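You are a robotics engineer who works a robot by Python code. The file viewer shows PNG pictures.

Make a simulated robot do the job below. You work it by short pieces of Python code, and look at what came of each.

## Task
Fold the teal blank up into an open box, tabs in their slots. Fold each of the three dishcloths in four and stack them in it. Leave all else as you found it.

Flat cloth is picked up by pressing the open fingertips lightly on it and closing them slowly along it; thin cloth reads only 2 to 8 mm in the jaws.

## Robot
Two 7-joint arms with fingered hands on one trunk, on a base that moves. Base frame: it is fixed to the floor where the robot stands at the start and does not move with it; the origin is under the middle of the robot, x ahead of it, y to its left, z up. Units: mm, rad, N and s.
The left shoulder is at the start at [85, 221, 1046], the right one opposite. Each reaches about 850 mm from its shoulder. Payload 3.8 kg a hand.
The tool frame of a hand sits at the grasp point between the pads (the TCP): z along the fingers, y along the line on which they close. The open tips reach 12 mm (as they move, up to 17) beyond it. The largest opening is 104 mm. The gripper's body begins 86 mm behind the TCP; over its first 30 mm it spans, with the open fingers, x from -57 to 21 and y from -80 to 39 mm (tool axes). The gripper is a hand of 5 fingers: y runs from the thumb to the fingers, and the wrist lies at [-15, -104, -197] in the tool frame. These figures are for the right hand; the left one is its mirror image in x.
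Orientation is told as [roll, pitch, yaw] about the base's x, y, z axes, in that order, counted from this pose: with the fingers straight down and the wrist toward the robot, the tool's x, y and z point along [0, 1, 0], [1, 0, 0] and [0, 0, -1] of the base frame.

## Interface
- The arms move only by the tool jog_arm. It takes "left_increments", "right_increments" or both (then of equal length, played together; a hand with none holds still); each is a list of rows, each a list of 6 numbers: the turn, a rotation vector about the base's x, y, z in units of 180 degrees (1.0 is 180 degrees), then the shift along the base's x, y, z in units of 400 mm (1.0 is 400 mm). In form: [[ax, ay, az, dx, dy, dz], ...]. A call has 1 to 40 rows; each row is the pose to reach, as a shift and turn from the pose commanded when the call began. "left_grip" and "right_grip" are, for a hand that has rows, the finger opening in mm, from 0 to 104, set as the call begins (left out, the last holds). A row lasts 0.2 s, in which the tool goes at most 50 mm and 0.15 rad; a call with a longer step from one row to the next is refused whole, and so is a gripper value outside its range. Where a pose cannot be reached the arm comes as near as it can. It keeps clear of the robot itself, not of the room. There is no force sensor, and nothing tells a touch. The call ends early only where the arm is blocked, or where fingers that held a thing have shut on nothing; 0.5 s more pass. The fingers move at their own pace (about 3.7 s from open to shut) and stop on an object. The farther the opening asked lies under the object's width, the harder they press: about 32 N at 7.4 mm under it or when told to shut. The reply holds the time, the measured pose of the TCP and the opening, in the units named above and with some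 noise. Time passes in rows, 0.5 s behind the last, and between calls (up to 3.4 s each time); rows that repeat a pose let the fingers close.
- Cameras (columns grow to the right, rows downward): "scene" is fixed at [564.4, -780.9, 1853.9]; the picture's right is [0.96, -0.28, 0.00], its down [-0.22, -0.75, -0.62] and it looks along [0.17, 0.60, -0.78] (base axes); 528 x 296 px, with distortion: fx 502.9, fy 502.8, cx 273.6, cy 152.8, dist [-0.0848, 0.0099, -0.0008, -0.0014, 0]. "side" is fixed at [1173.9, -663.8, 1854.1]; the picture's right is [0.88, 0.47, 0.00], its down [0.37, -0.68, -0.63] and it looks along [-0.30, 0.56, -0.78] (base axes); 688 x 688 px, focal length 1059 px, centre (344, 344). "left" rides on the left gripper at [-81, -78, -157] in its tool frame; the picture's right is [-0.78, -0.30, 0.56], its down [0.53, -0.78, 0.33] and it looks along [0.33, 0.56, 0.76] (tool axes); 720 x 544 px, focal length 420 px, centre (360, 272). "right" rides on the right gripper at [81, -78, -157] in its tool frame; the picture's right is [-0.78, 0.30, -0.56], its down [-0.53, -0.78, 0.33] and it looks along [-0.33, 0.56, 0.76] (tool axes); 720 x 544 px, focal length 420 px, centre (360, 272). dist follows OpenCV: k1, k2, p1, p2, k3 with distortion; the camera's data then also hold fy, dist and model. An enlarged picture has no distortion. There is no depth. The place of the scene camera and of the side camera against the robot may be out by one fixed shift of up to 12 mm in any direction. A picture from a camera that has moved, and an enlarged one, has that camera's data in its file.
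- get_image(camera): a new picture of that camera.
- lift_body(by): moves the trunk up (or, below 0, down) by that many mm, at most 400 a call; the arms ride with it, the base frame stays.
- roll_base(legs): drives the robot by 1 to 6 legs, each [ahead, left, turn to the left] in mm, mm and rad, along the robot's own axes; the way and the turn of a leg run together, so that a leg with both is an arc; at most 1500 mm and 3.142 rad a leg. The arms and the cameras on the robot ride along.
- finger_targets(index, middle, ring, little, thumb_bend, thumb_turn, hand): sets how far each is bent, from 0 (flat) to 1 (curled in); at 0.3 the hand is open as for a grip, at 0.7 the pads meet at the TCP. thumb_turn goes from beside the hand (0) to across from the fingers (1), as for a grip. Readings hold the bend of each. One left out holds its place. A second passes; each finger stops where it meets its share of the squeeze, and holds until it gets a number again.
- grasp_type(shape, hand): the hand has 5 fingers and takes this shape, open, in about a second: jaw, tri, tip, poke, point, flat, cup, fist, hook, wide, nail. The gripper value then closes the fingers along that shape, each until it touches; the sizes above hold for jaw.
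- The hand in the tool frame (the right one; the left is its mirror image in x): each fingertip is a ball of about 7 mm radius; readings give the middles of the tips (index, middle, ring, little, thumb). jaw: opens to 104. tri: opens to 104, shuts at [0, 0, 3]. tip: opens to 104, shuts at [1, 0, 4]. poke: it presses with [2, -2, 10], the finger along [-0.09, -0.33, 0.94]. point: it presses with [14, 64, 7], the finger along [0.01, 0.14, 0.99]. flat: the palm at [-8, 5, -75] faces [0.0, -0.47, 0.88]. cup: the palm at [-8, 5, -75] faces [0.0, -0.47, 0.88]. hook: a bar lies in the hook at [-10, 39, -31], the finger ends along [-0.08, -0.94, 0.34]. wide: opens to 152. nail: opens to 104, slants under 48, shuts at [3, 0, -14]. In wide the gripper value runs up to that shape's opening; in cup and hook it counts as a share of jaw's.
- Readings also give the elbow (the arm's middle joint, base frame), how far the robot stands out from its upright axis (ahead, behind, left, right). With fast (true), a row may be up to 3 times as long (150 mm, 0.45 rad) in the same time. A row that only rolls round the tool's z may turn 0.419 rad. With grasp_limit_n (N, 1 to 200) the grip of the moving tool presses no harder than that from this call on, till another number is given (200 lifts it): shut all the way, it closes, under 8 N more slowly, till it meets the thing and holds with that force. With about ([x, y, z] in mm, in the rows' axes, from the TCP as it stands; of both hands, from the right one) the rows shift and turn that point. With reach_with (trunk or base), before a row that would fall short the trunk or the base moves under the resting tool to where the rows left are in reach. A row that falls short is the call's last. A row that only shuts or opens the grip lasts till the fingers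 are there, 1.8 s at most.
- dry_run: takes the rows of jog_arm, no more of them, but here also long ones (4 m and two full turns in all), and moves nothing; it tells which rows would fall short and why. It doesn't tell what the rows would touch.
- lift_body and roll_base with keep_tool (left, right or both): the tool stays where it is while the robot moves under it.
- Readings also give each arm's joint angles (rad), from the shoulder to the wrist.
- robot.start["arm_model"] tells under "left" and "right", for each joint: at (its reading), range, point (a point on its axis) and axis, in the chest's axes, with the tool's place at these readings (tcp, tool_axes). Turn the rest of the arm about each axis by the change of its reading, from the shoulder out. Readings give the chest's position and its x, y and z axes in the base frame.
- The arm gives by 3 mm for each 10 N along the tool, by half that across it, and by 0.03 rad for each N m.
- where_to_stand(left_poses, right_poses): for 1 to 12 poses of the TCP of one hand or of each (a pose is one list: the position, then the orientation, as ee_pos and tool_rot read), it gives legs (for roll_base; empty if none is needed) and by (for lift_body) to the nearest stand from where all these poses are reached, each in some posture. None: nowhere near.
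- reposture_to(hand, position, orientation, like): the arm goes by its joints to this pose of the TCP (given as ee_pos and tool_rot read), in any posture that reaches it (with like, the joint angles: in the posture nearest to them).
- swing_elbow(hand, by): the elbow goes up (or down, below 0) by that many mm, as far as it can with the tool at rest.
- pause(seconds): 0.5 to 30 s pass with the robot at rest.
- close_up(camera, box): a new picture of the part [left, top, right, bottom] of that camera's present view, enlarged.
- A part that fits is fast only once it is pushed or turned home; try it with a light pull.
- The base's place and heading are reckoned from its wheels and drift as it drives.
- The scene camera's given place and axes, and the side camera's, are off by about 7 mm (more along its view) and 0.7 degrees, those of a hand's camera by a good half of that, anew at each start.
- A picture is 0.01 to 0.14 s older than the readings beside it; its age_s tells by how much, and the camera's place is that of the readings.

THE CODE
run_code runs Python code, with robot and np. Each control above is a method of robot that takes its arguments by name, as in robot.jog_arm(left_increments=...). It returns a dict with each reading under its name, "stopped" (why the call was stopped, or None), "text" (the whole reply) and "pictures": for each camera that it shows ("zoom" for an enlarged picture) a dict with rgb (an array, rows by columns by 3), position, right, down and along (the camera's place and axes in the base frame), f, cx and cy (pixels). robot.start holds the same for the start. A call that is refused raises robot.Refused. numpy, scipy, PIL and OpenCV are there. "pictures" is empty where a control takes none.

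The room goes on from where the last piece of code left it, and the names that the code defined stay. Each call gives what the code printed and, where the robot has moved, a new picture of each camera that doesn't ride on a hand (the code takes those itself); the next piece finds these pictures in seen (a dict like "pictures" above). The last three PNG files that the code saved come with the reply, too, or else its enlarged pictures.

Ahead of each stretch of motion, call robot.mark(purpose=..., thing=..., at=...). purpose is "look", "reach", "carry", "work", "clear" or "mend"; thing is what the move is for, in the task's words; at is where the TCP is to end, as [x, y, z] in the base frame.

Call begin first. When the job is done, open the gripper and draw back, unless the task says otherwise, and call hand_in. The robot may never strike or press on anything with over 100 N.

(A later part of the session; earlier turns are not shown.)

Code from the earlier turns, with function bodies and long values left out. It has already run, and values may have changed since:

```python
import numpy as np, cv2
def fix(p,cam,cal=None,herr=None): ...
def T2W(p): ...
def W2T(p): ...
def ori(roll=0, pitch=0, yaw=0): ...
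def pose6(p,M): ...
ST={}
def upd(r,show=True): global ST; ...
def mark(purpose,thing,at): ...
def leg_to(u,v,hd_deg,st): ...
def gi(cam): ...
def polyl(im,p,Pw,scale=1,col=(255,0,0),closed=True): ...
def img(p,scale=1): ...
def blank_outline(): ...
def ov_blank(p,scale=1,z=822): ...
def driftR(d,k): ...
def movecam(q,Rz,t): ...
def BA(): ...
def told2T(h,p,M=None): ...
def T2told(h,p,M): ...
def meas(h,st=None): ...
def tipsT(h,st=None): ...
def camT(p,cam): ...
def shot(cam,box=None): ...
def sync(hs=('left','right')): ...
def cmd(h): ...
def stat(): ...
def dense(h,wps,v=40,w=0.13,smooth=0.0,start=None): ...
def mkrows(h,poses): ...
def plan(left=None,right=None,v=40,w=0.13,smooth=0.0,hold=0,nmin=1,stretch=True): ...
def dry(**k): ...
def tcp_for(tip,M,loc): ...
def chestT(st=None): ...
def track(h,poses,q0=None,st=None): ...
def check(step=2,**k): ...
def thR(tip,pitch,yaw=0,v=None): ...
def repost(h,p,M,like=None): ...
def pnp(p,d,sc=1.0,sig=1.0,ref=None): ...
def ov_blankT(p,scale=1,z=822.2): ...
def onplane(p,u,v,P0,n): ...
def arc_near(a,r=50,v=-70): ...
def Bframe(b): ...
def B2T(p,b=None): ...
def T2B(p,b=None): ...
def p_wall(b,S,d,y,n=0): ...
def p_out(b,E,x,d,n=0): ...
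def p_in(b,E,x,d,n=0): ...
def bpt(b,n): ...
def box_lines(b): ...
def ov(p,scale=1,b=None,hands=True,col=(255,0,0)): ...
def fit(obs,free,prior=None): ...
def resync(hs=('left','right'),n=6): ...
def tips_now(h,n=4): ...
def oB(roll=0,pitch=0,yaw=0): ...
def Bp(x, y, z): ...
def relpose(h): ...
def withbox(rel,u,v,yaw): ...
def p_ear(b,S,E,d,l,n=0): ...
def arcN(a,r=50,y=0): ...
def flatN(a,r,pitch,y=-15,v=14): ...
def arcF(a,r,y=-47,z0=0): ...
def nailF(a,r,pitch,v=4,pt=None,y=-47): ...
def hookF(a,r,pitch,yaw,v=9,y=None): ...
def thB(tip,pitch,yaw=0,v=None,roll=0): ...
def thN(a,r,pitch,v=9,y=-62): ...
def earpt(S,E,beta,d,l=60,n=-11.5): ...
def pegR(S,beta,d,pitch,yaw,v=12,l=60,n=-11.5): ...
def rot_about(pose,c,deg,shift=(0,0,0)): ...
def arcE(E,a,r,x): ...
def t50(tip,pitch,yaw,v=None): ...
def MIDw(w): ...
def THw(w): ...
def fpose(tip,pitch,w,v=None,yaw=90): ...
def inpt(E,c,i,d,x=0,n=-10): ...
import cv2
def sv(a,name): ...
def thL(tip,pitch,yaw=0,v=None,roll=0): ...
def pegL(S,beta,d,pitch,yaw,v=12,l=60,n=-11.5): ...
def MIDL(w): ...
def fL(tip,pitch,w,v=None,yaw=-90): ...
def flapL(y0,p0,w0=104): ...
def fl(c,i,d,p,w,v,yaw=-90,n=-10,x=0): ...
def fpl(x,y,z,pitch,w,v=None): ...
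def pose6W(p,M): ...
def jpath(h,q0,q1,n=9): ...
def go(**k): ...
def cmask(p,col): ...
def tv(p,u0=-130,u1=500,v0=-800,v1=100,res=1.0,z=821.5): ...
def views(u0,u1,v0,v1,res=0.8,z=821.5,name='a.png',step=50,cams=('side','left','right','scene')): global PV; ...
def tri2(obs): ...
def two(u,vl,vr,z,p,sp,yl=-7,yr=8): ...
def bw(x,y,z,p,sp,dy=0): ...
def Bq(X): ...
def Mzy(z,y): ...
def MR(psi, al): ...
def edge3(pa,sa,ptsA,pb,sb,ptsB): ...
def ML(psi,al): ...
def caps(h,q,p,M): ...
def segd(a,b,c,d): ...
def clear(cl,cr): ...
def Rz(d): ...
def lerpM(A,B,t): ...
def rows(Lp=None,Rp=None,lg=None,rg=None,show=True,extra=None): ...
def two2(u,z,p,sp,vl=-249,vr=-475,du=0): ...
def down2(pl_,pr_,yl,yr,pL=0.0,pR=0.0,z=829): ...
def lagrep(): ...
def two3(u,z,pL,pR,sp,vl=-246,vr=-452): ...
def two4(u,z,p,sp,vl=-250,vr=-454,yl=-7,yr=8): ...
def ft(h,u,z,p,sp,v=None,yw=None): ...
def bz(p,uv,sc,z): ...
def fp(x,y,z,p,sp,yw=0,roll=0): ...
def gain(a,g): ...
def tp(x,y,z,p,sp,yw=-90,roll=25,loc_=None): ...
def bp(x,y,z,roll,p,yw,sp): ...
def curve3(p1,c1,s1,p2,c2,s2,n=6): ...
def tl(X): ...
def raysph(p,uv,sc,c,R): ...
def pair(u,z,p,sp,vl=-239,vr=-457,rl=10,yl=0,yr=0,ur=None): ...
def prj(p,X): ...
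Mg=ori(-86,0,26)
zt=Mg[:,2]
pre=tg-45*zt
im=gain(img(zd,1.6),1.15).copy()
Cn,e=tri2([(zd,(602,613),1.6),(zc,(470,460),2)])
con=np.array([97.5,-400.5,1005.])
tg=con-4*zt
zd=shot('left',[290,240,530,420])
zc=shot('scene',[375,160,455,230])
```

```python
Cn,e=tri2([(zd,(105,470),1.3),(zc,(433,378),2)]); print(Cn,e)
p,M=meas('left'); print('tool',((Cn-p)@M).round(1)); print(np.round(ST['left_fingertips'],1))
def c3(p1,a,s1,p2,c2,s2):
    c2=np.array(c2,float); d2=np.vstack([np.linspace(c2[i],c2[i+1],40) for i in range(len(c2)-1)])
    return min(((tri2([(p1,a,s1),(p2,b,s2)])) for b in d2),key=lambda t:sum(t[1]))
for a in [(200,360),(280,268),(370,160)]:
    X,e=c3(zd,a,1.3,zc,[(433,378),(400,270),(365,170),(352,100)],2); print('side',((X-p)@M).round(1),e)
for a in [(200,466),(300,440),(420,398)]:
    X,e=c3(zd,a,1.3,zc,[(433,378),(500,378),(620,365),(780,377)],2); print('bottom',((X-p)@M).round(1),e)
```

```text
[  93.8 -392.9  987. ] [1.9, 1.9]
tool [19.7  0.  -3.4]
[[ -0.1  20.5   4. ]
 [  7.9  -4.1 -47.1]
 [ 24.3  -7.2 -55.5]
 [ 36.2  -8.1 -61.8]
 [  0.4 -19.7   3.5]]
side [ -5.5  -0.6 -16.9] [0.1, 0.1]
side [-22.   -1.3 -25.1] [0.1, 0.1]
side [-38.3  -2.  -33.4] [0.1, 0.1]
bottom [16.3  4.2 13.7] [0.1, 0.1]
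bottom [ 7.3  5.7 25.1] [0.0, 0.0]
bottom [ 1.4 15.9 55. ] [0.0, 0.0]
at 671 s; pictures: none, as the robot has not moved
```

```python
mark('reach','red dishcloth corner',tg)
try: rows(Lp=[cmd('left')]*5,lg=0)
except Exception as e: print(e)
LP=[([82,-320,1040],ori(-68,-5,15),20),([70,-270,1125],ori(-45,-15,0),20),([70,-262,1205],ori(-22,-25,-15),20)]
RP=[([125,-420,1200],ori(5,-28,58),14),([125,-460,1170],ori(15,-22,40),12),([120,-465,1125],ori(30,-15,25),12)]
CAM={'left':np.array([-81,-78,-157.]),'right':np.array([81,-78,-157.])}
def pairrep(**k):
    P=plan(**k)
    for (pl,Ml),(pr,Mr) in list(zip(P['left'],P['right']))[::2]+[(P['left'][-1],P['right'][-1])]:
        cl=pl+Ml@CAM['left']; cr=pr+Mr@CAM['right']
        print(pl.round(),pr.round(),'d',round(np.linalg.norm(pl-pr)),'cams',round(np.linalg.norm(cl-cr)),'camL-R',round(np.linalg.norm(cl-pr)),'camR-L',round(np.linalg.norm(cr-pl)))
pairrep(left=LP,right=RP,smooth=0.5); check(step=3,left=LP,right=RP,smooth=0.5)
zd=shot('left',[290,240,530,420]); sv(gain(img(zd,1.0),1.15),'a.png')
```

```text
left T [  95.6 -397.2 1006.4] [-85.9   0.   25.9] lag [-0.2 -0.3  1.1] [ 0.1  0.  -0.1] w 0.0 tip [0.64, 0.98, 1.0, 1.0, 0.7, 1.0] q [0.36, 0.03, -0.83, 1.58, -0.75, -0.44, 2.5] elb [-309.  -34.  972.]
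right T [ 119.6 -364.9 1210.8] [ -0. -30.  72.] lag [-0.4  0.1  0.8] [ 0. -0. -0.] w 5.0 tip [0.67, 1.0, 1.0, 1.0, 0.71, 1.0] q [1.05, 0.44, -0.2, 1.42, 1.53, -1.54, -0.7] elb [-172. -581. 1124.]
t 673.7 base T [-438.6 -242. ] 0.4 chest [-453.9 -244.3 1246.4] bow 3.0 [-317.0, 139.0]
[  93. -380. 1013.] [ 121. -377. 1208.] d 197 cams 285 camL-R 210 camR-L 327
[  87. -346. 1028.] [ 123. -400. 1204.] d 187 cams 297 camL-R 226 camR-L 331
[  81. -315. 1048.] [ 125. -422. 1198.] d 189 cams 309 camL-R 251 camR-L 335
[  76. -296. 1080.] [ 125. -439. 1186.] d 184 cams 304 camL-R 273 camR-L 323
[  72. -277. 1113.] [ 125. -455. 1173.] d 196 cams 306 camL-R 303 camR-L 315
[  70. -268. 1148.] [ 123. -462. 1155.] d 201 cams 301 camL-R 326 camR-L 299
[  70. -264. 1186.] [ 121. -464. 1135.] d 213 cams 299 camL-R 349 camR-L 282
[  70. -262. 1205.] [ 120. -465. 1125.] d 224 cams 302 camL-R 362 camR-L 277
left
  0 [  93. -380. 1013.] [0.44, 0.17, -0.9, 1.67, -0.54, -0.51, 2.4] err 0.0 elb [-290.   11.  982.] d 461
  3 [  84. -329. 1036.] [0.7, 0.49, -1.04, 1.88, -0.06, -0.64, 2.17] err 0.0 elb [-247.  101. 1038.] d 414
  6 [  76. -296. 1080.] [0.97, 0.68, -1.14, 2.01, 0.3, -0.72, 1.91] err 0.0 elb [-219.  147. 1106.] d 384
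  9 [  70. -270. 1130.] [1.23, 0.78, -1.2, 2.06, 0.64, -0.81, 1.59] err 0.0 elb [-206.  170. 1167.] d 370
  12 [  70. -264. 1186.] [1.44, 0.75, -1.22, 2.06, 0.8, -0.94, 1.31] err 0.0 elb [-190.  164. 1213.] d 372
  13 [  70. -262. 1205.] [1.51, 0.74, -1.22, 2.05, 0.85, -0.98, 1.21] err 0.0 elb [-186.  161. 1228.] d 375
right
  0 [ 121. -377. 1208.] [1.01, 0.46, -0.18, 1.45, 1.52, -1.52, -0.66] err 0.0 elb [-182. -583. 1117.] d 504
  3 [ 124. -412. 1201.] [0.97, 0.53, -0.14, 1.49, 1.49, -1.5, -0.57] err 0.0 elb [-195. -600. 1113.] d 497
  6 [ 125. -439. 1186.] [0.91, 0.58, -0.12, 1.53, 1.44, -1.48, -0.44] err 0.0 elb [-209. -614. 1106.] d 490
  9 [ 124. -460. 1165.] [0.85, 0.62, -0.09, 1.55, 1.39, -1.46, -0.28] err 0.0 elb [-222. -624. 1099.] d 485
  12 [ 121. -464. 1135.] [0.77, 0.62, -0.07, 1.56, 1.37, -1.44, -0.12] err 0.0 elb [-235. -625. 1083.] d 483
  13 [ 120. -465. 1125.] [0.74, 0.62, -0.06, 1.56, 1.37, -1.43, -0.06] err 0.0 elb [-240. -625. 1078.] d 483
at 674 s; pictures: scene, side, a.png
```

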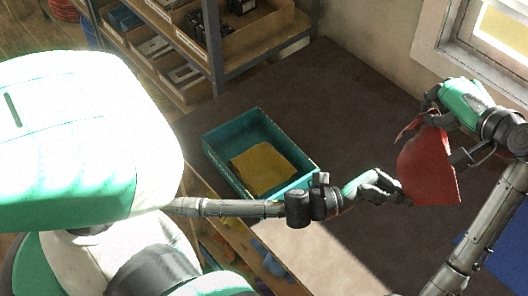

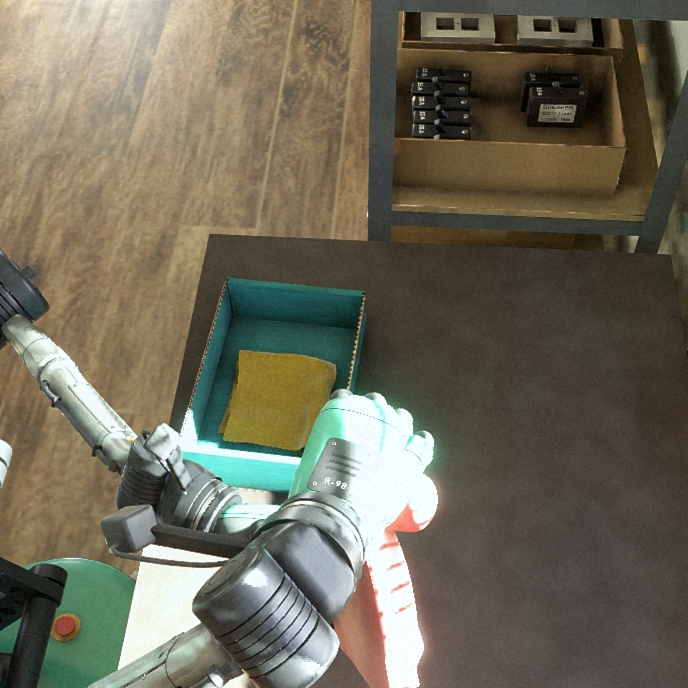

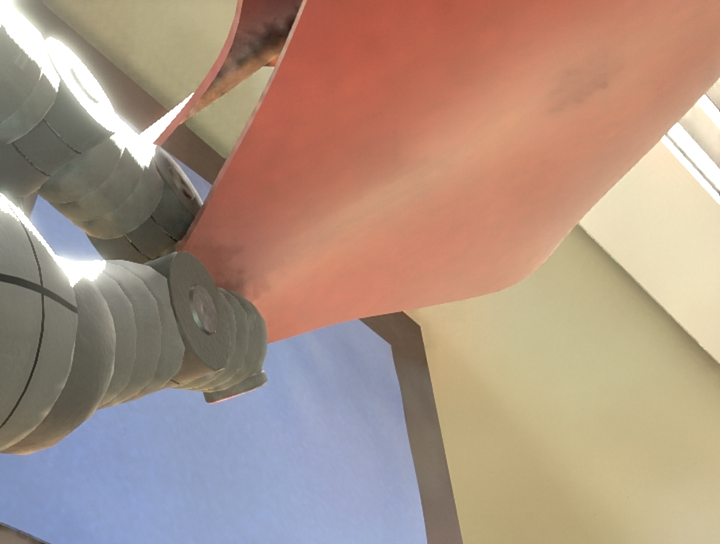

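```python
mark('carry','red dishcloth',[70,-262,1205])
go(left=LP,right=RP,smooth=0.5)
za=shot('left'); zr=shot('right')
sv(gain(np.hstack([img(za,1.1),img(zr,1.1)]),1.1),'a.png')
```

```text
left T [  70.1 -261.8 1204.9] [-21.8 -24.9 -15.2] lag [ 0.1  0.2 -0.1] [ 0.2  0.  -0.1] w 0.0 tip [0.64, 1.0, 1.0, 1.0, 0.7, 1.0] q [1.53, 0.74, -1.23, 2.05, 0.85, -0.99, 1.23] elb [-182.  154. 1231.]
right T [ 119.9 -464.3 1125.7] [ 30.2 -15.2  25.1] lag [-0.1  0.7  0.7] [ 0.2 -0.1  0.2] w 5.0 tip [0.67, 1.0, 1.0, 1.0, 0.71, 1.0] q [0.76, 0.62, -0.07, 1.54, 1.38, -1.43, -0.06] elb [-233. -631. 1081.]
t 677.5 base T [-438.7 -242.1] 0.4 chest [-453.7 -244.  1246.1] bow 3.0 [-317.0, 139.0]
at 678 s; pictures: scene, side, a.png
```

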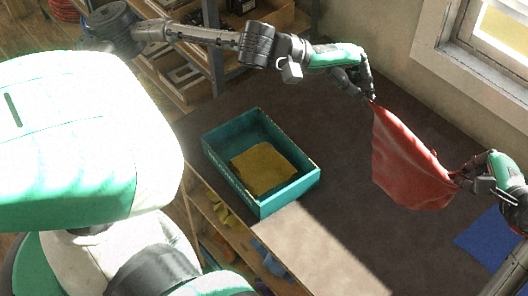

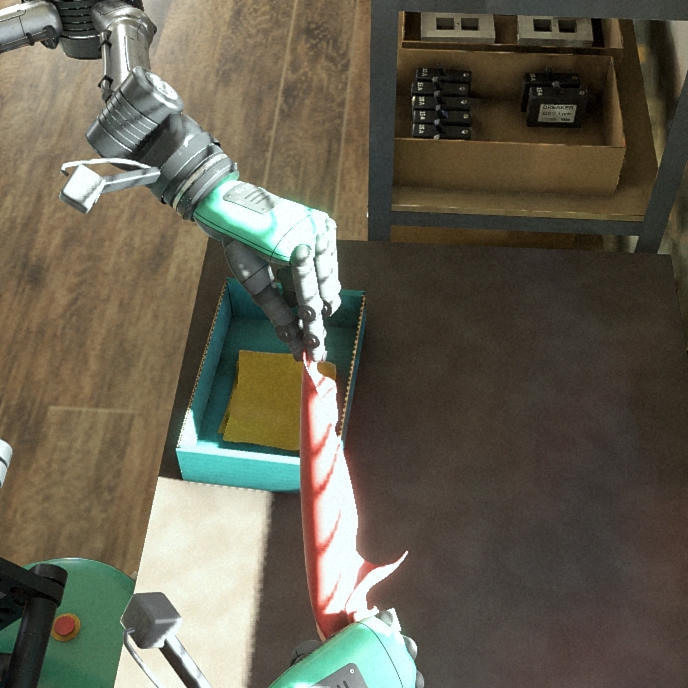

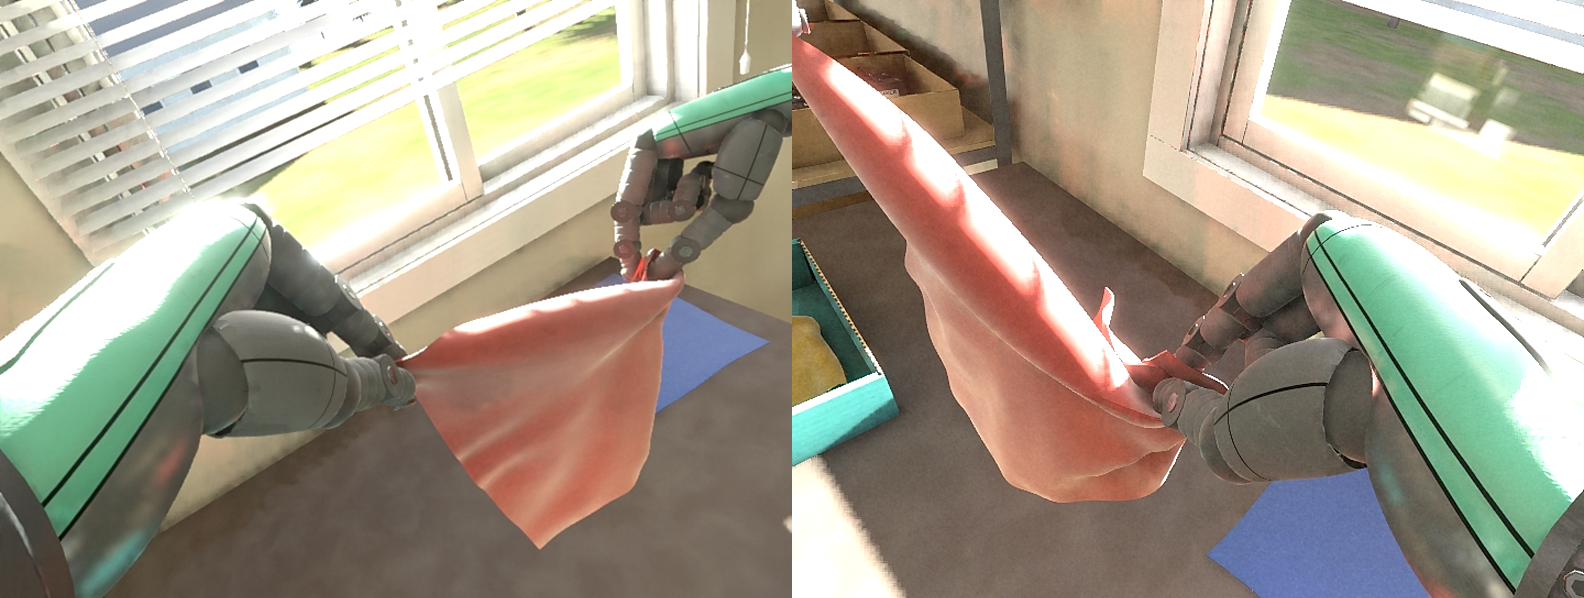

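```python
mark('clear','red dishcloth',[115,-470,1080])
try: rows(Rp=[cmd('right')]*3,rg=28)
except Exception as e: print(e)
mark('reach','red dishcloth second corner',[90,-330,1000])
go(right=[([105,-470,1110],ori(50,-8,15),15),([85,-440,1040],ori(78,0,0),22)],smooth=0.5)
```

```text
left T [  70.  -261.3 1205.4] [-21.9 -24.9 -15.1] lag [-0.   0.7  0.4] [ 0.1  0.  -0.1] w 0.0 tip [0.64, 1.0, 1.0, 1.0, 0.7, 1.0] q [1.53, 0.74, -1.23, 2.05, 0.85, -0.98, 1.23] elb [-183.  155. 1231.]
right T [ 119.7 -464.8 1125.4] [ 30.1 -15.1  25.2] lag [-0.3  0.2  0.4] [ 0.2 -0.1  0.2] w 29.2 tip [0.58, 0.93, 0.95, 0.96, 0.59, 1.0] q [0.76, 0.62, -0.07, 1.54, 1.38, -1.43, -0.07] elb [-235. -632. 1081.]
t 678.9 base T [-438.6 -242. ] 0.4 chest [-453.8 -244.1 1246.1] bow 3.0 [-317.0, 139.0]
left T [  69.7 -261.  1205.6] [-22.  -24.9 -15.1] lag [-0.3  1.   0.6] [ 0.   0.1 -0.1] w 0.0 tip [0.64, 1.0, 1.0, 1.0, 0.7, 1.0] q [1.53, 0.74, -1.23, 2.05, 0.85, -0.98, 1.23] elb [-183.  155. 1231.]
right T [  84.9 -440.2 1040.2] [78.2 -0.1  0. ] lag [-0.1 -0.2  0.2] [ 0.2 -0.1  0. ] w 29.2 tip [0.58, 0.93, 0.95, 0.96, 0.59, 1.0] q [0.27, 0.38, 0.21, 1.62, 1.57, -1.19, 0.31] elb [-326. -577.  987.]
t 680.9 base T [-438.6 -242. ] 0.4 chest [-454.  -243.9 1246.1] bow 3.0 [-317.0, 139.0]
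at 681 s; pictures: scene, side
```

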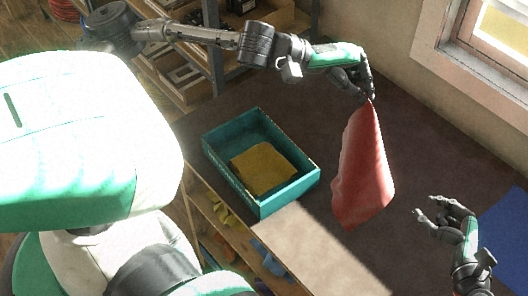

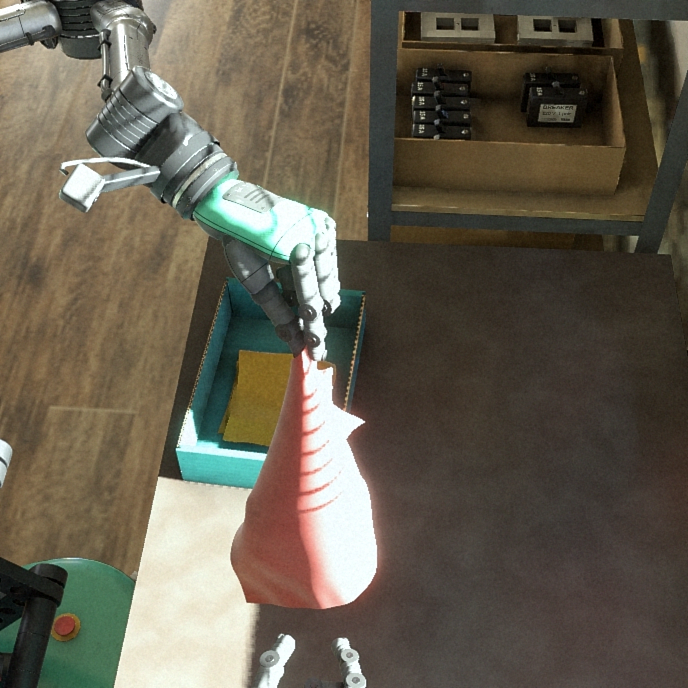

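```python
za=shot('left'); zr=shot('right'); zb=shot('side',[200,300,500,600]); zc=shot('scene',[310,80,470,230])
sv(gain(np.hstack([img(za,1.2),img(zr,1.2)]),1.1),'a.png'); sv(img(zb),'b.png'); sv(gain(img(zc,2),1.2),'c.png')
```

```text
at 682 s; pictures: a.png, b.png, c.png
```

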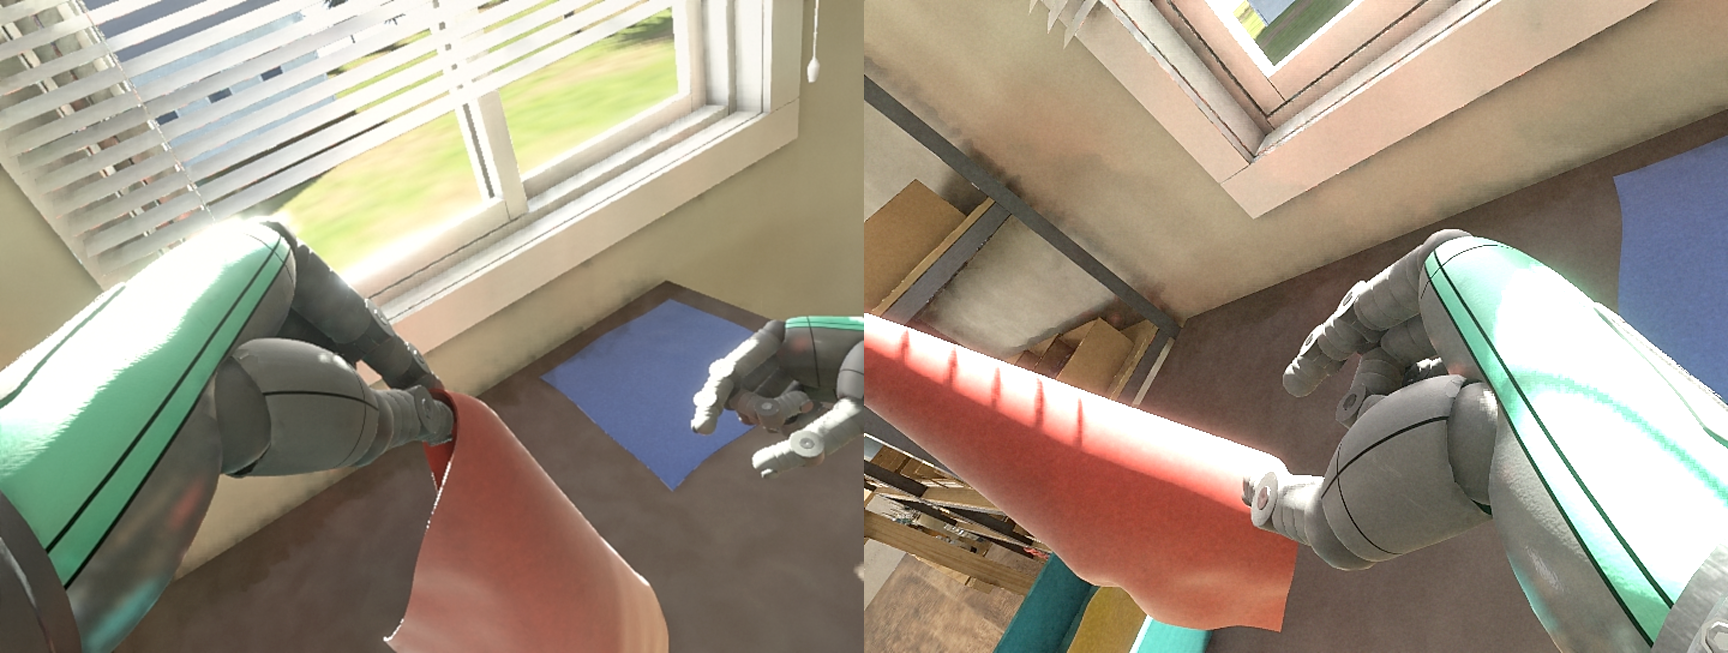

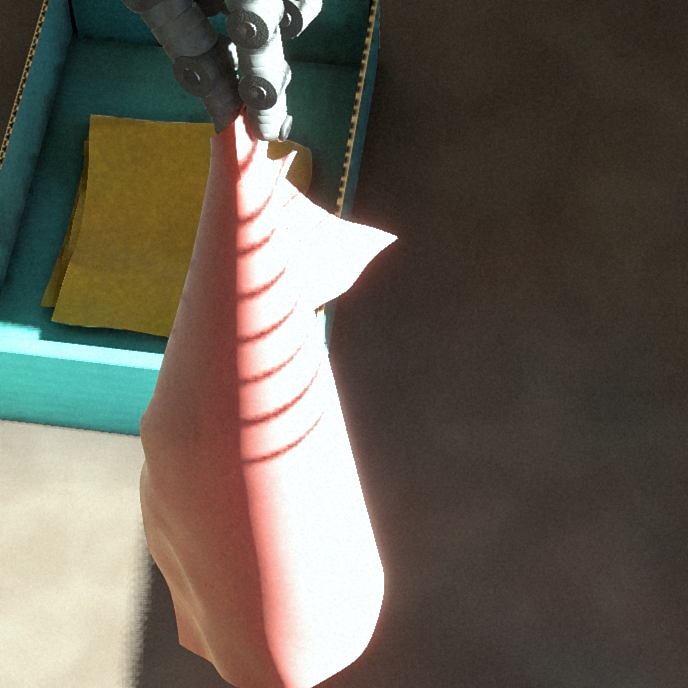

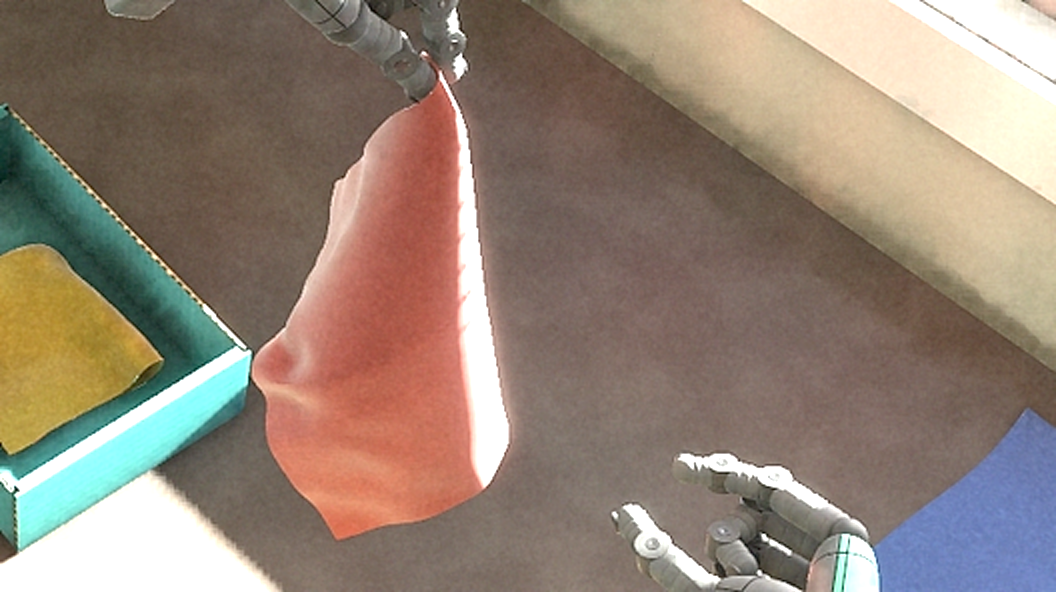

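```python
z1=shot('left',[240,300,560,544]); sv(gain(img(z1,1.3),1.1),'a.png')
g=meas('left')[0]
print('bottom',tri2([(zb,(180,643),1),(zc,(337,540),2),(zr,(1281-864,631),1.2)]))
print('D',raysph(zb,(397,238),1,g,222), raysph(zb,(297,152),1,g,222))
print('B?',raysph(za,(384,640),1.2,g,222))
print(c3(za,(384,640),1.2,zc,[(410,105),(365,150),(335,190),(315,270),(285,330),(252,365),(270,440)],2))
for a in [(455,440),(437,490),(420,540),(405,610)]: print(a,c3(za,a,1.2,zc,[(410,105),(365,150),(335,190),(315,270),(285,330),(252,365),(270,440)],2))
```

```text
bottom (array([  34.9, -293.1,  868.1]), [3.0, 2.3, 2.2])
D [array([ 131., -417., 1351.]), array([ 122., -171., 1010.])] [array([ 105., -406., 1370.]), array([  76., -136., 1022.])]
B? [array([ -94., -246., 1355.]), array([ 131., -181., 1008.])]
(array([ 122. , -183.6, 1021.9]), [0.1, 0.1])
(455, 440) (array([  59.7, -265.1, 1195.1]), [0.1, 0.1])
(437, 490) (array([  69.2, -251.4, 1167.2]), [0.1, 0.1])
(420, 540) (array([  80.4, -234.9, 1133.4]), [0.1, 0.1])
(405, 610) (array([  95.8, -209. , 1074.1]), [0.2, 0.2])
at 686 s; pictures: a.png
```

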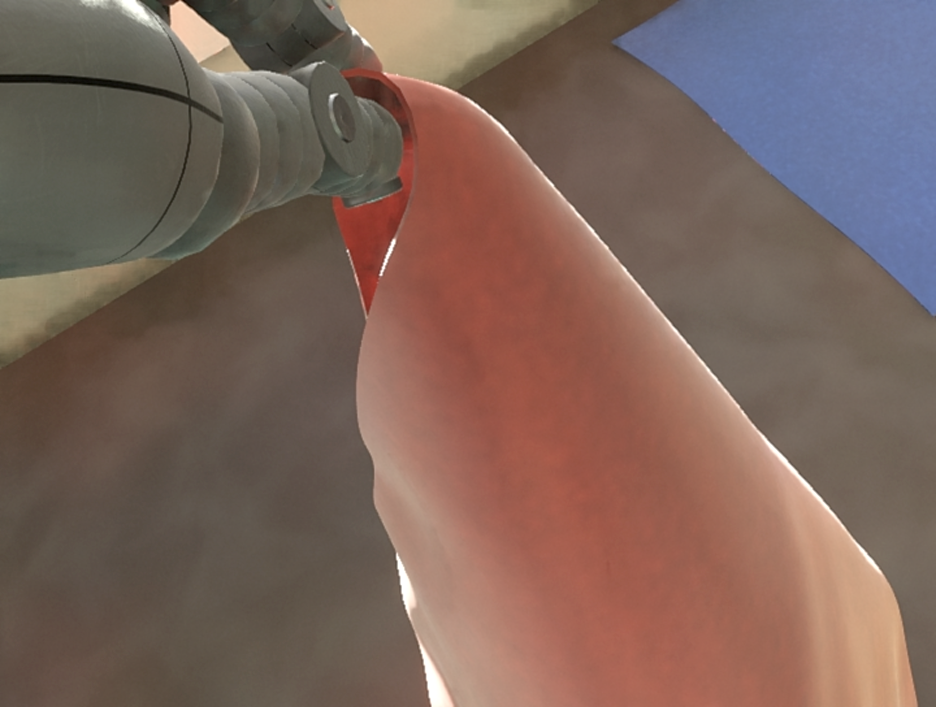

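```python
check(step=3,left=[([50,-290,1215],ori(-22,-25,-100),6)])
z3=shot('side',[290,340,400,480]); sv(gain(img(z3),0.8),'b.png')
```

```text
left
  0 [  68. -264. 1206.] [1.52, 0.76, -1.22, 2.0, 1.0, -0.86, 1.04] err 0.0 elb [-190.  167. 1230.] d 386
  3 [  63. -271. 1208.] [1.44, 0.72, -1.12, 1.8, 1.59, -0.78, 0.3] err 0.0 elb [-185.  158. 1214.] d 433
  6 [  58. -278. 1211.] [1.38, 0.54, -0.98, 1.49, 1.97, -1.06, -0.28] err 0.0 elb [-160.  114. 1197.] d 496
  9 [  53. -285. 1213.] [1.45, 0.3, -0.94, 1.08, 2.15, -1.44, -0.66] err 0.0 elb [-135.   49. 1211.] d 562
  11 [  50. -290. 1215.] [1.56, 0.08, -0.95, 0.69, 2.2, -1.72, -0.9] err 0.0 elb [-126.  -13. 1242.] d 604
at 689 s; pictures: b.png
```

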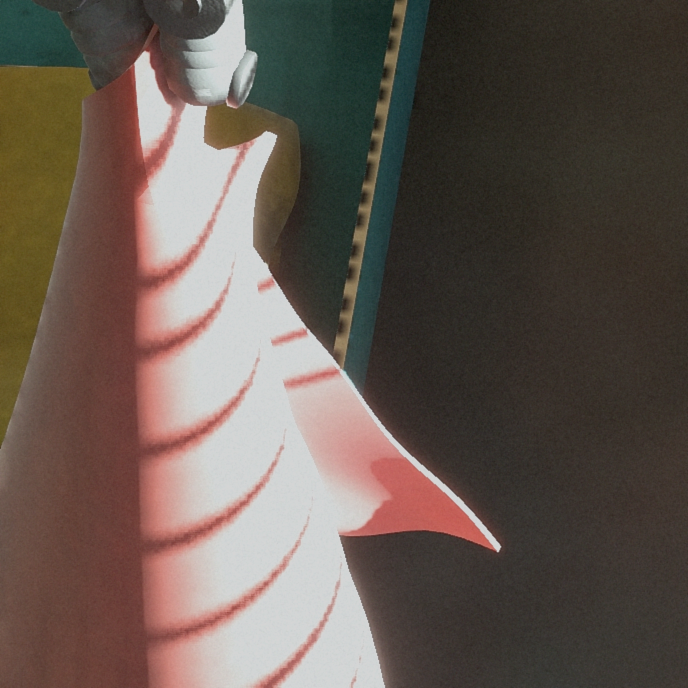

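```python
mark('reach','red dishcloth second corner',[115,-310,1030])
LP=[([25,-268,1215],ori(-22,-25,-95),6)]; RP=[([112,-415,1030],ori(85,0,0),5)]
check(step=6,left=LP,right=RP)
go(left=LP,right=RP,nmin=14)
```

```text
left
  0 [  66. -263. 1206.] [1.52, 0.77, -1.22, 2.01, 1.01, -0.86, 1.04] err 0.0 elb [-192.  169. 1230.] d 383
  6 [  41. -266. 1211.] [1.36, 0.59, -0.97, 1.56, 2.0, -1.07, -0.29] err 0.0 elb [-169.  129. 1194.] d 482
  10 [  25. -268. 1215.] [1.44, 0.31, -0.93, 1.1, 2.22, -1.57, -0.73] err 0.0 elb [-135.   51. 1211.] d 561
right
  0 [  87. -438. 1039.] [0.26, 0.37, 0.21, 1.62, 1.57, -1.18, 0.31] err 0.0 elb [-330. -568.  986.] d 472
  6 [ 102. -424. 1034.] [0.3, 0.32, 0.19, 1.54, 1.59, -1.16, 0.27] err 0.0 elb [-319. -554.  984.] d 487
  10 [ 112. -415. 1030.] [0.33, 0.28, 0.18, 1.48, 1.61, -1.15, 0.24] err 0.0 elb [-311. -544.  984.] d 498
left T [  24.5 -268.4 1216.1] [-22.  -25.2 -95.1] lag [-0.5 -0.4  1.1] [-0.2  0.  -0.1] w 0.0 tip [0.63, 1.0, 1.0, 1.0, 0.7, 1.0] q [1.46, 0.33, -0.99, 1.11, 2.27, -1.54, -0.74] elb [-133.   51. 1216.]
right T [ 111.9 -415.5 1030.6] [85.   0.   0.2] lag [-0.1 -0.5  0.6] [-0.  -0.   0.2] w 29.2 tip [0.58, 0.93, 0.95, 0.96, 0.59, 1.0] q [0.34, 0.29, 0.18, 1.47, 1.61, -1.15, 0.24] elb [-305. -551.  986.]
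t 691.7 base T [-438.6 -242. ] 0.4 chest [-453.6 -244.6 1247. ] bow 3.0 [-317.0, 139.0]
at 692 s; pictures: scene, side
```

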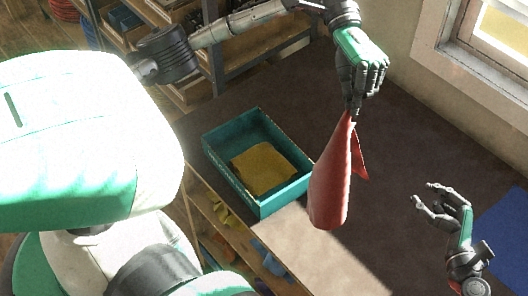

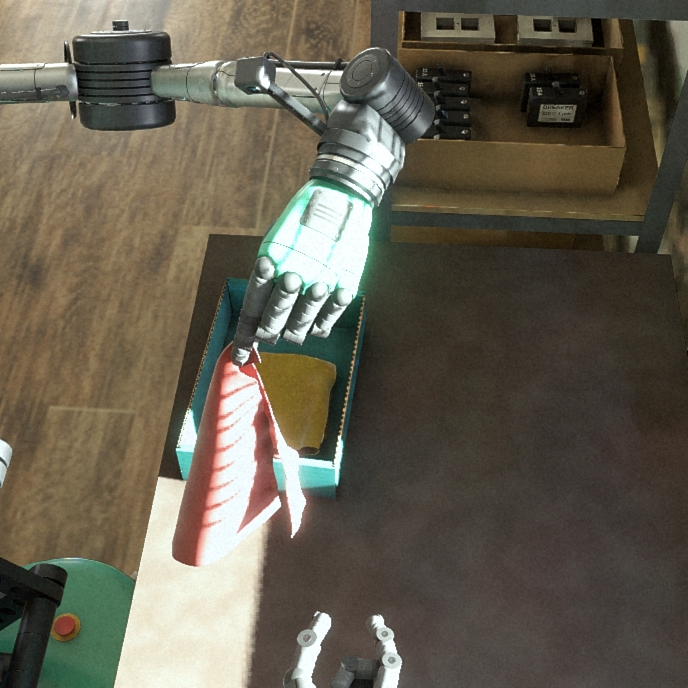

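```python
za=shot('left'); zr=shot('right'); zb=shot('side',[220,340,500,620]); zc=shot('scene',[300,90,470,250])
sv(gain(np.hstack([img(za,1.2),img(zr,1.2)]),1.0),'a.png'); sv(img(zb),'b.png'); sv(gain(img(zc,2),1.1),'c.png')
```

```text
at 693 s; pictures: a.png, b.png, c.png
```

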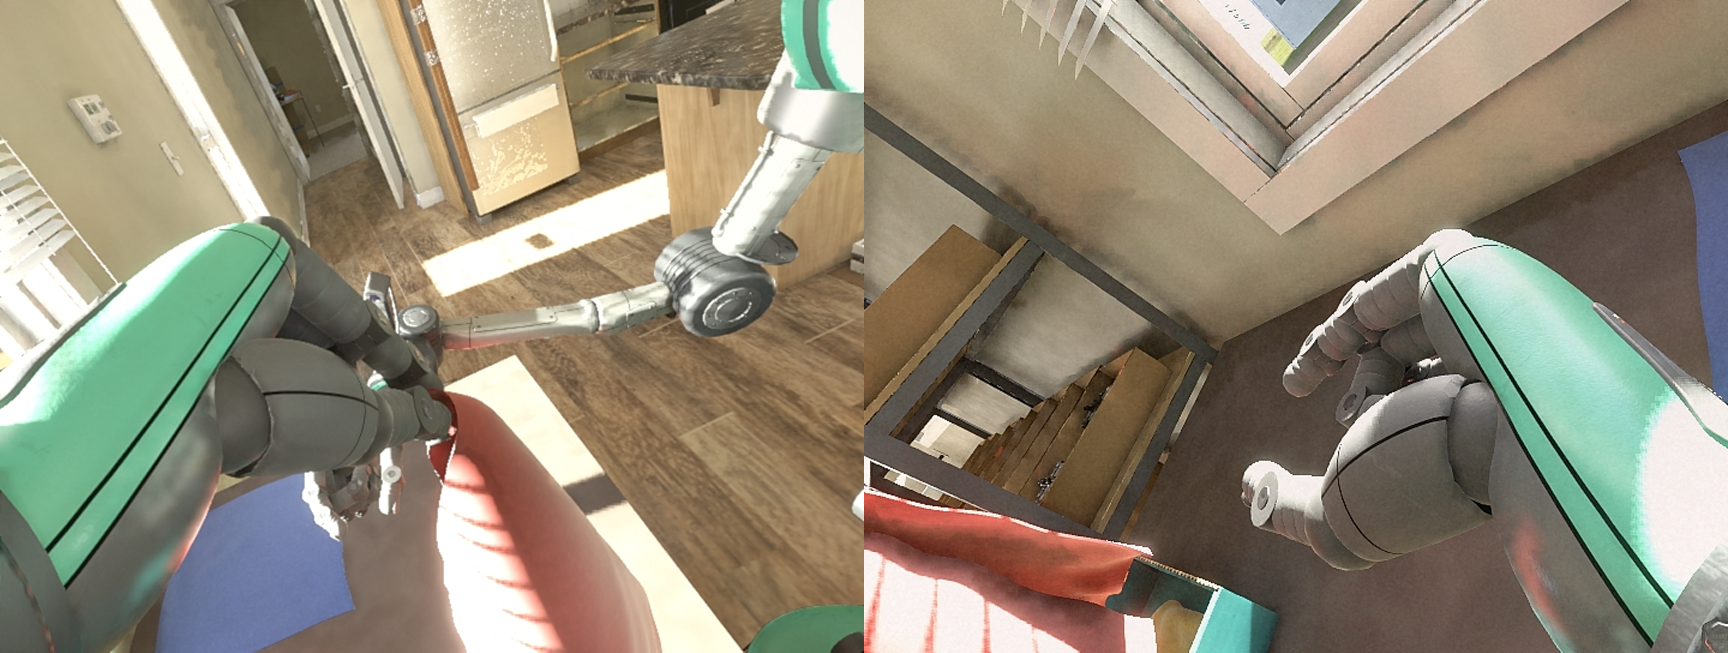

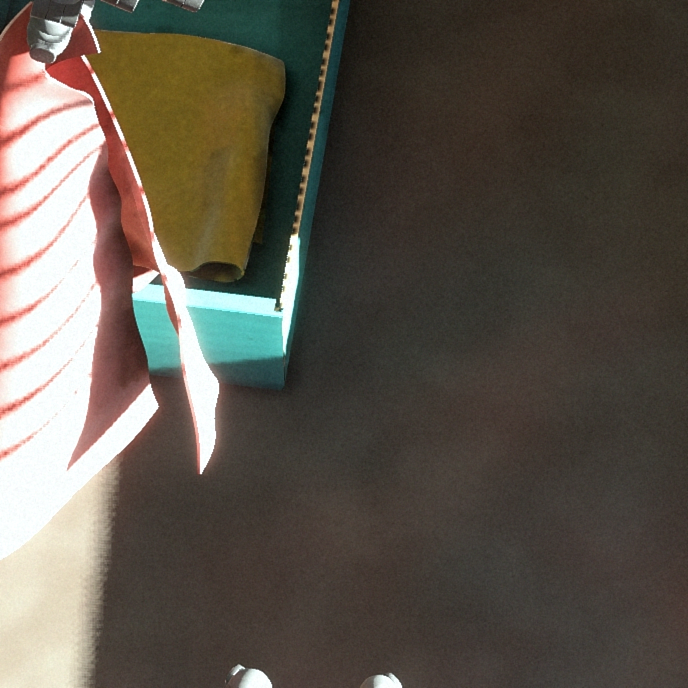

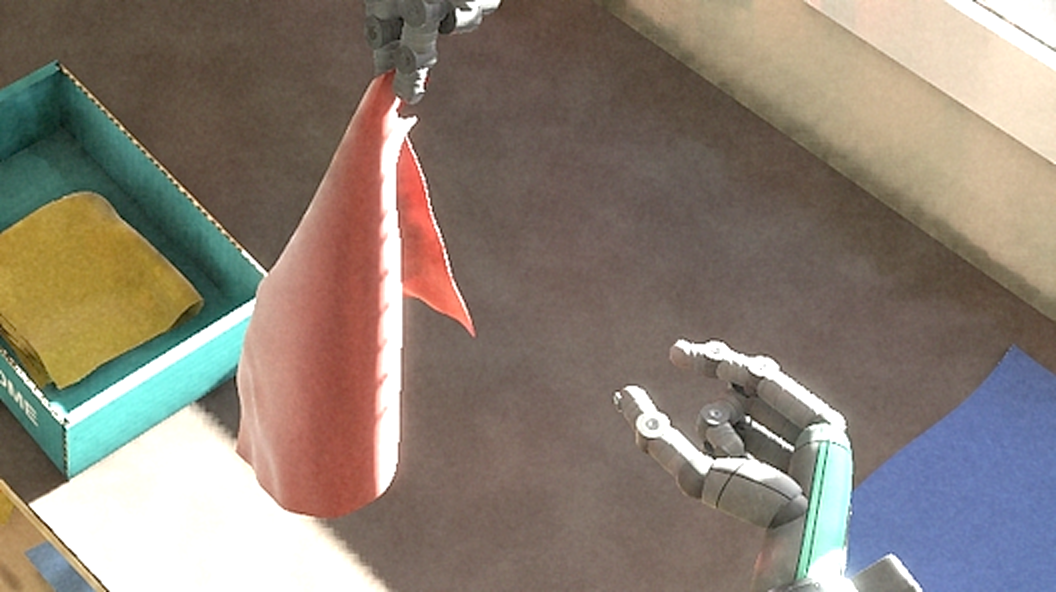

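```python
zr2=shot('right',[80,370,320,544]); sv(gain(img(zr2,1.3),1.0),'a.png')
print('B',tri2([(zb,(202,473),1),(zc,(474,337),2),(zr,(1152-864,555),1.2)]),tri2([(zb,(202,473),1),(zr,(1152-864,555),1.2)]))
Bc=tri2([(zb,(202,473),1),(zc,(474,337),2),(zr,(1152-864,555),1.2)])[0]; print(np.linalg.norm(Bc-meas('left')[0]))
for a in [(1130,545),(1100,538),(1060,530),(1000,515)]:
    print('top edge',c3(zr,(a[0]-864,a[1]),1.2,zb,[(202,473),(195,400),(180,335),(160,270),(140,190),(100,90)],1), c3(zr,(a[0]-864,a[1]),1.2,zc,[(474,337),(468,305),(450,270),(430,200),(408,135)],2))
for a in [(455,322),(430,305),(405,296)]:
    print('low edge',c3(zc,a,2,zb,[(202,473),(215,440),(219,385),(200,340),(183,280)],1), c3(zc,a,2,zr,[(288,555),(270,558),(255,592),(240,605)],1.2))
print('D',raysph(zb,(157,406),1,meas('left')[0],225))
```

```text
B (array([  65. , -322. , 1017.9]), [1.0, 0.6, 0.9]) (array([  65. , -321.1, 1017.5]), [0.9, 0.9])
209.27496013705442
top edge (array([  64.7, -315.5, 1027.4]), [0.0, 0.0]) (array([  64.2, -318.9, 1028.7]), [0.1, 0.1])
top edge (array([  63.1, -306.9, 1039. ]), [0.1, 0.1]) (array([  62.2, -316. , 1042. ]), [0.0, 0.0])
top edge (array([  60. , -299.2, 1055.2]), [0.0, 0.0]) (array([  59.4, -306.9, 1057.2]), [0.0, 0.0])
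top edge (array([  56.2, -294.6, 1080.6]), [0.0, 0.0]) (array([  56.1, -296. , 1080.8]), [0.0, 0.0])
low edge (array([  68.3, -306.3, 1011.5]), [0.0, 0.0]) (array([  62. , -310. , 1020.3]), [0.6, 0.6])
low edge (array([  68.2, -287.9, 1008.3]), [0.1, 0.1]) (array([  64. , -290.2, 1013. ]), [1.1, 1.1])
low edge (array([  65.8, -271.7, 1002.2]), [0.1, 0.1]) (array([  68. , -270.1,  998.6]), [0.0, 0.0])
D [array([  81., -465., 1310.]), array([  44., -280.,  992.])]
at 694 s; pictures: a.png
```

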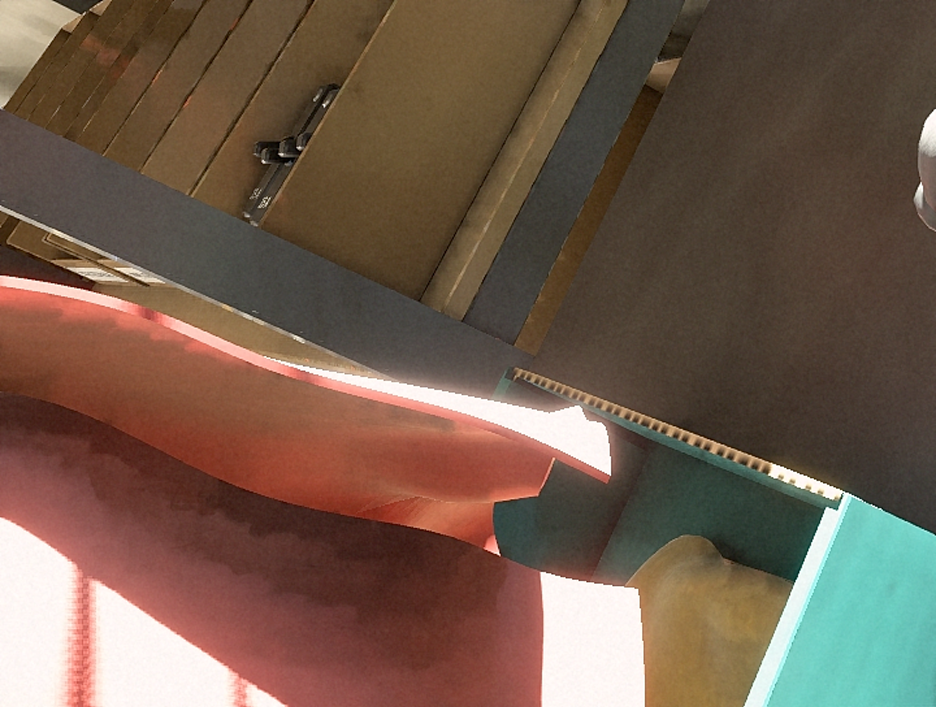

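```python
Mg=ori(86,0,5); zt=Mg[:,2]; con=np.array([66.5,-302.5,1026.5]); tg=con-4*zt; pre=tg-45*zt
mark('reach','red dishcloth second corner',tg)
go(right=[(pre,Mg,22),(tg,Mg,13)],smooth=0.4)
zr=shot('right',[170,230,410,440]); zb=shot('side',[240,480,340,600]); zc=shot('scene',[335,145,405,215])
sv(gain(img(zr,1.3),1.0),'a.png'); sv(img(zb),'b.png'); sv(gain(img(zc,2),1.1),'c.png')
```

```text
left T [  24.6 -267.8 1216.1] [-22.  -25.2 -95. ] lag [-0.4  0.2  1.1] [-0.2  0.  -0. ] w 0.0 tip [0.63, 1.0, 1.0, 1.0, 0.7, 1.0] q [1.47, 0.33, -0.99, 1.11, 2.27, -1.54, -0.74] elb [-133.   51. 1216.]
right T [  66.8 -305.8 1027.3] [86.1 -0.1  5.1] lag [-0.1  0.6  0.5] [ 0.1 -0.1  0.1] w 29.2 tip [0.58, 0.93, 0.95, 0.96, 0.59, 1.0] q [0.21, 0.22, -0.01, 1.69, 1.55, -1.01, 0.32] elb [-338. -527.  967.]
t 695.7 base T [-438.6 -242. ] 0.4 chest [-453.7 -244.  1246.2] bow 3.0 [-317.0, 139.0]
at 696 s; pictures: scene, side, a.png, b.png, c.png
```

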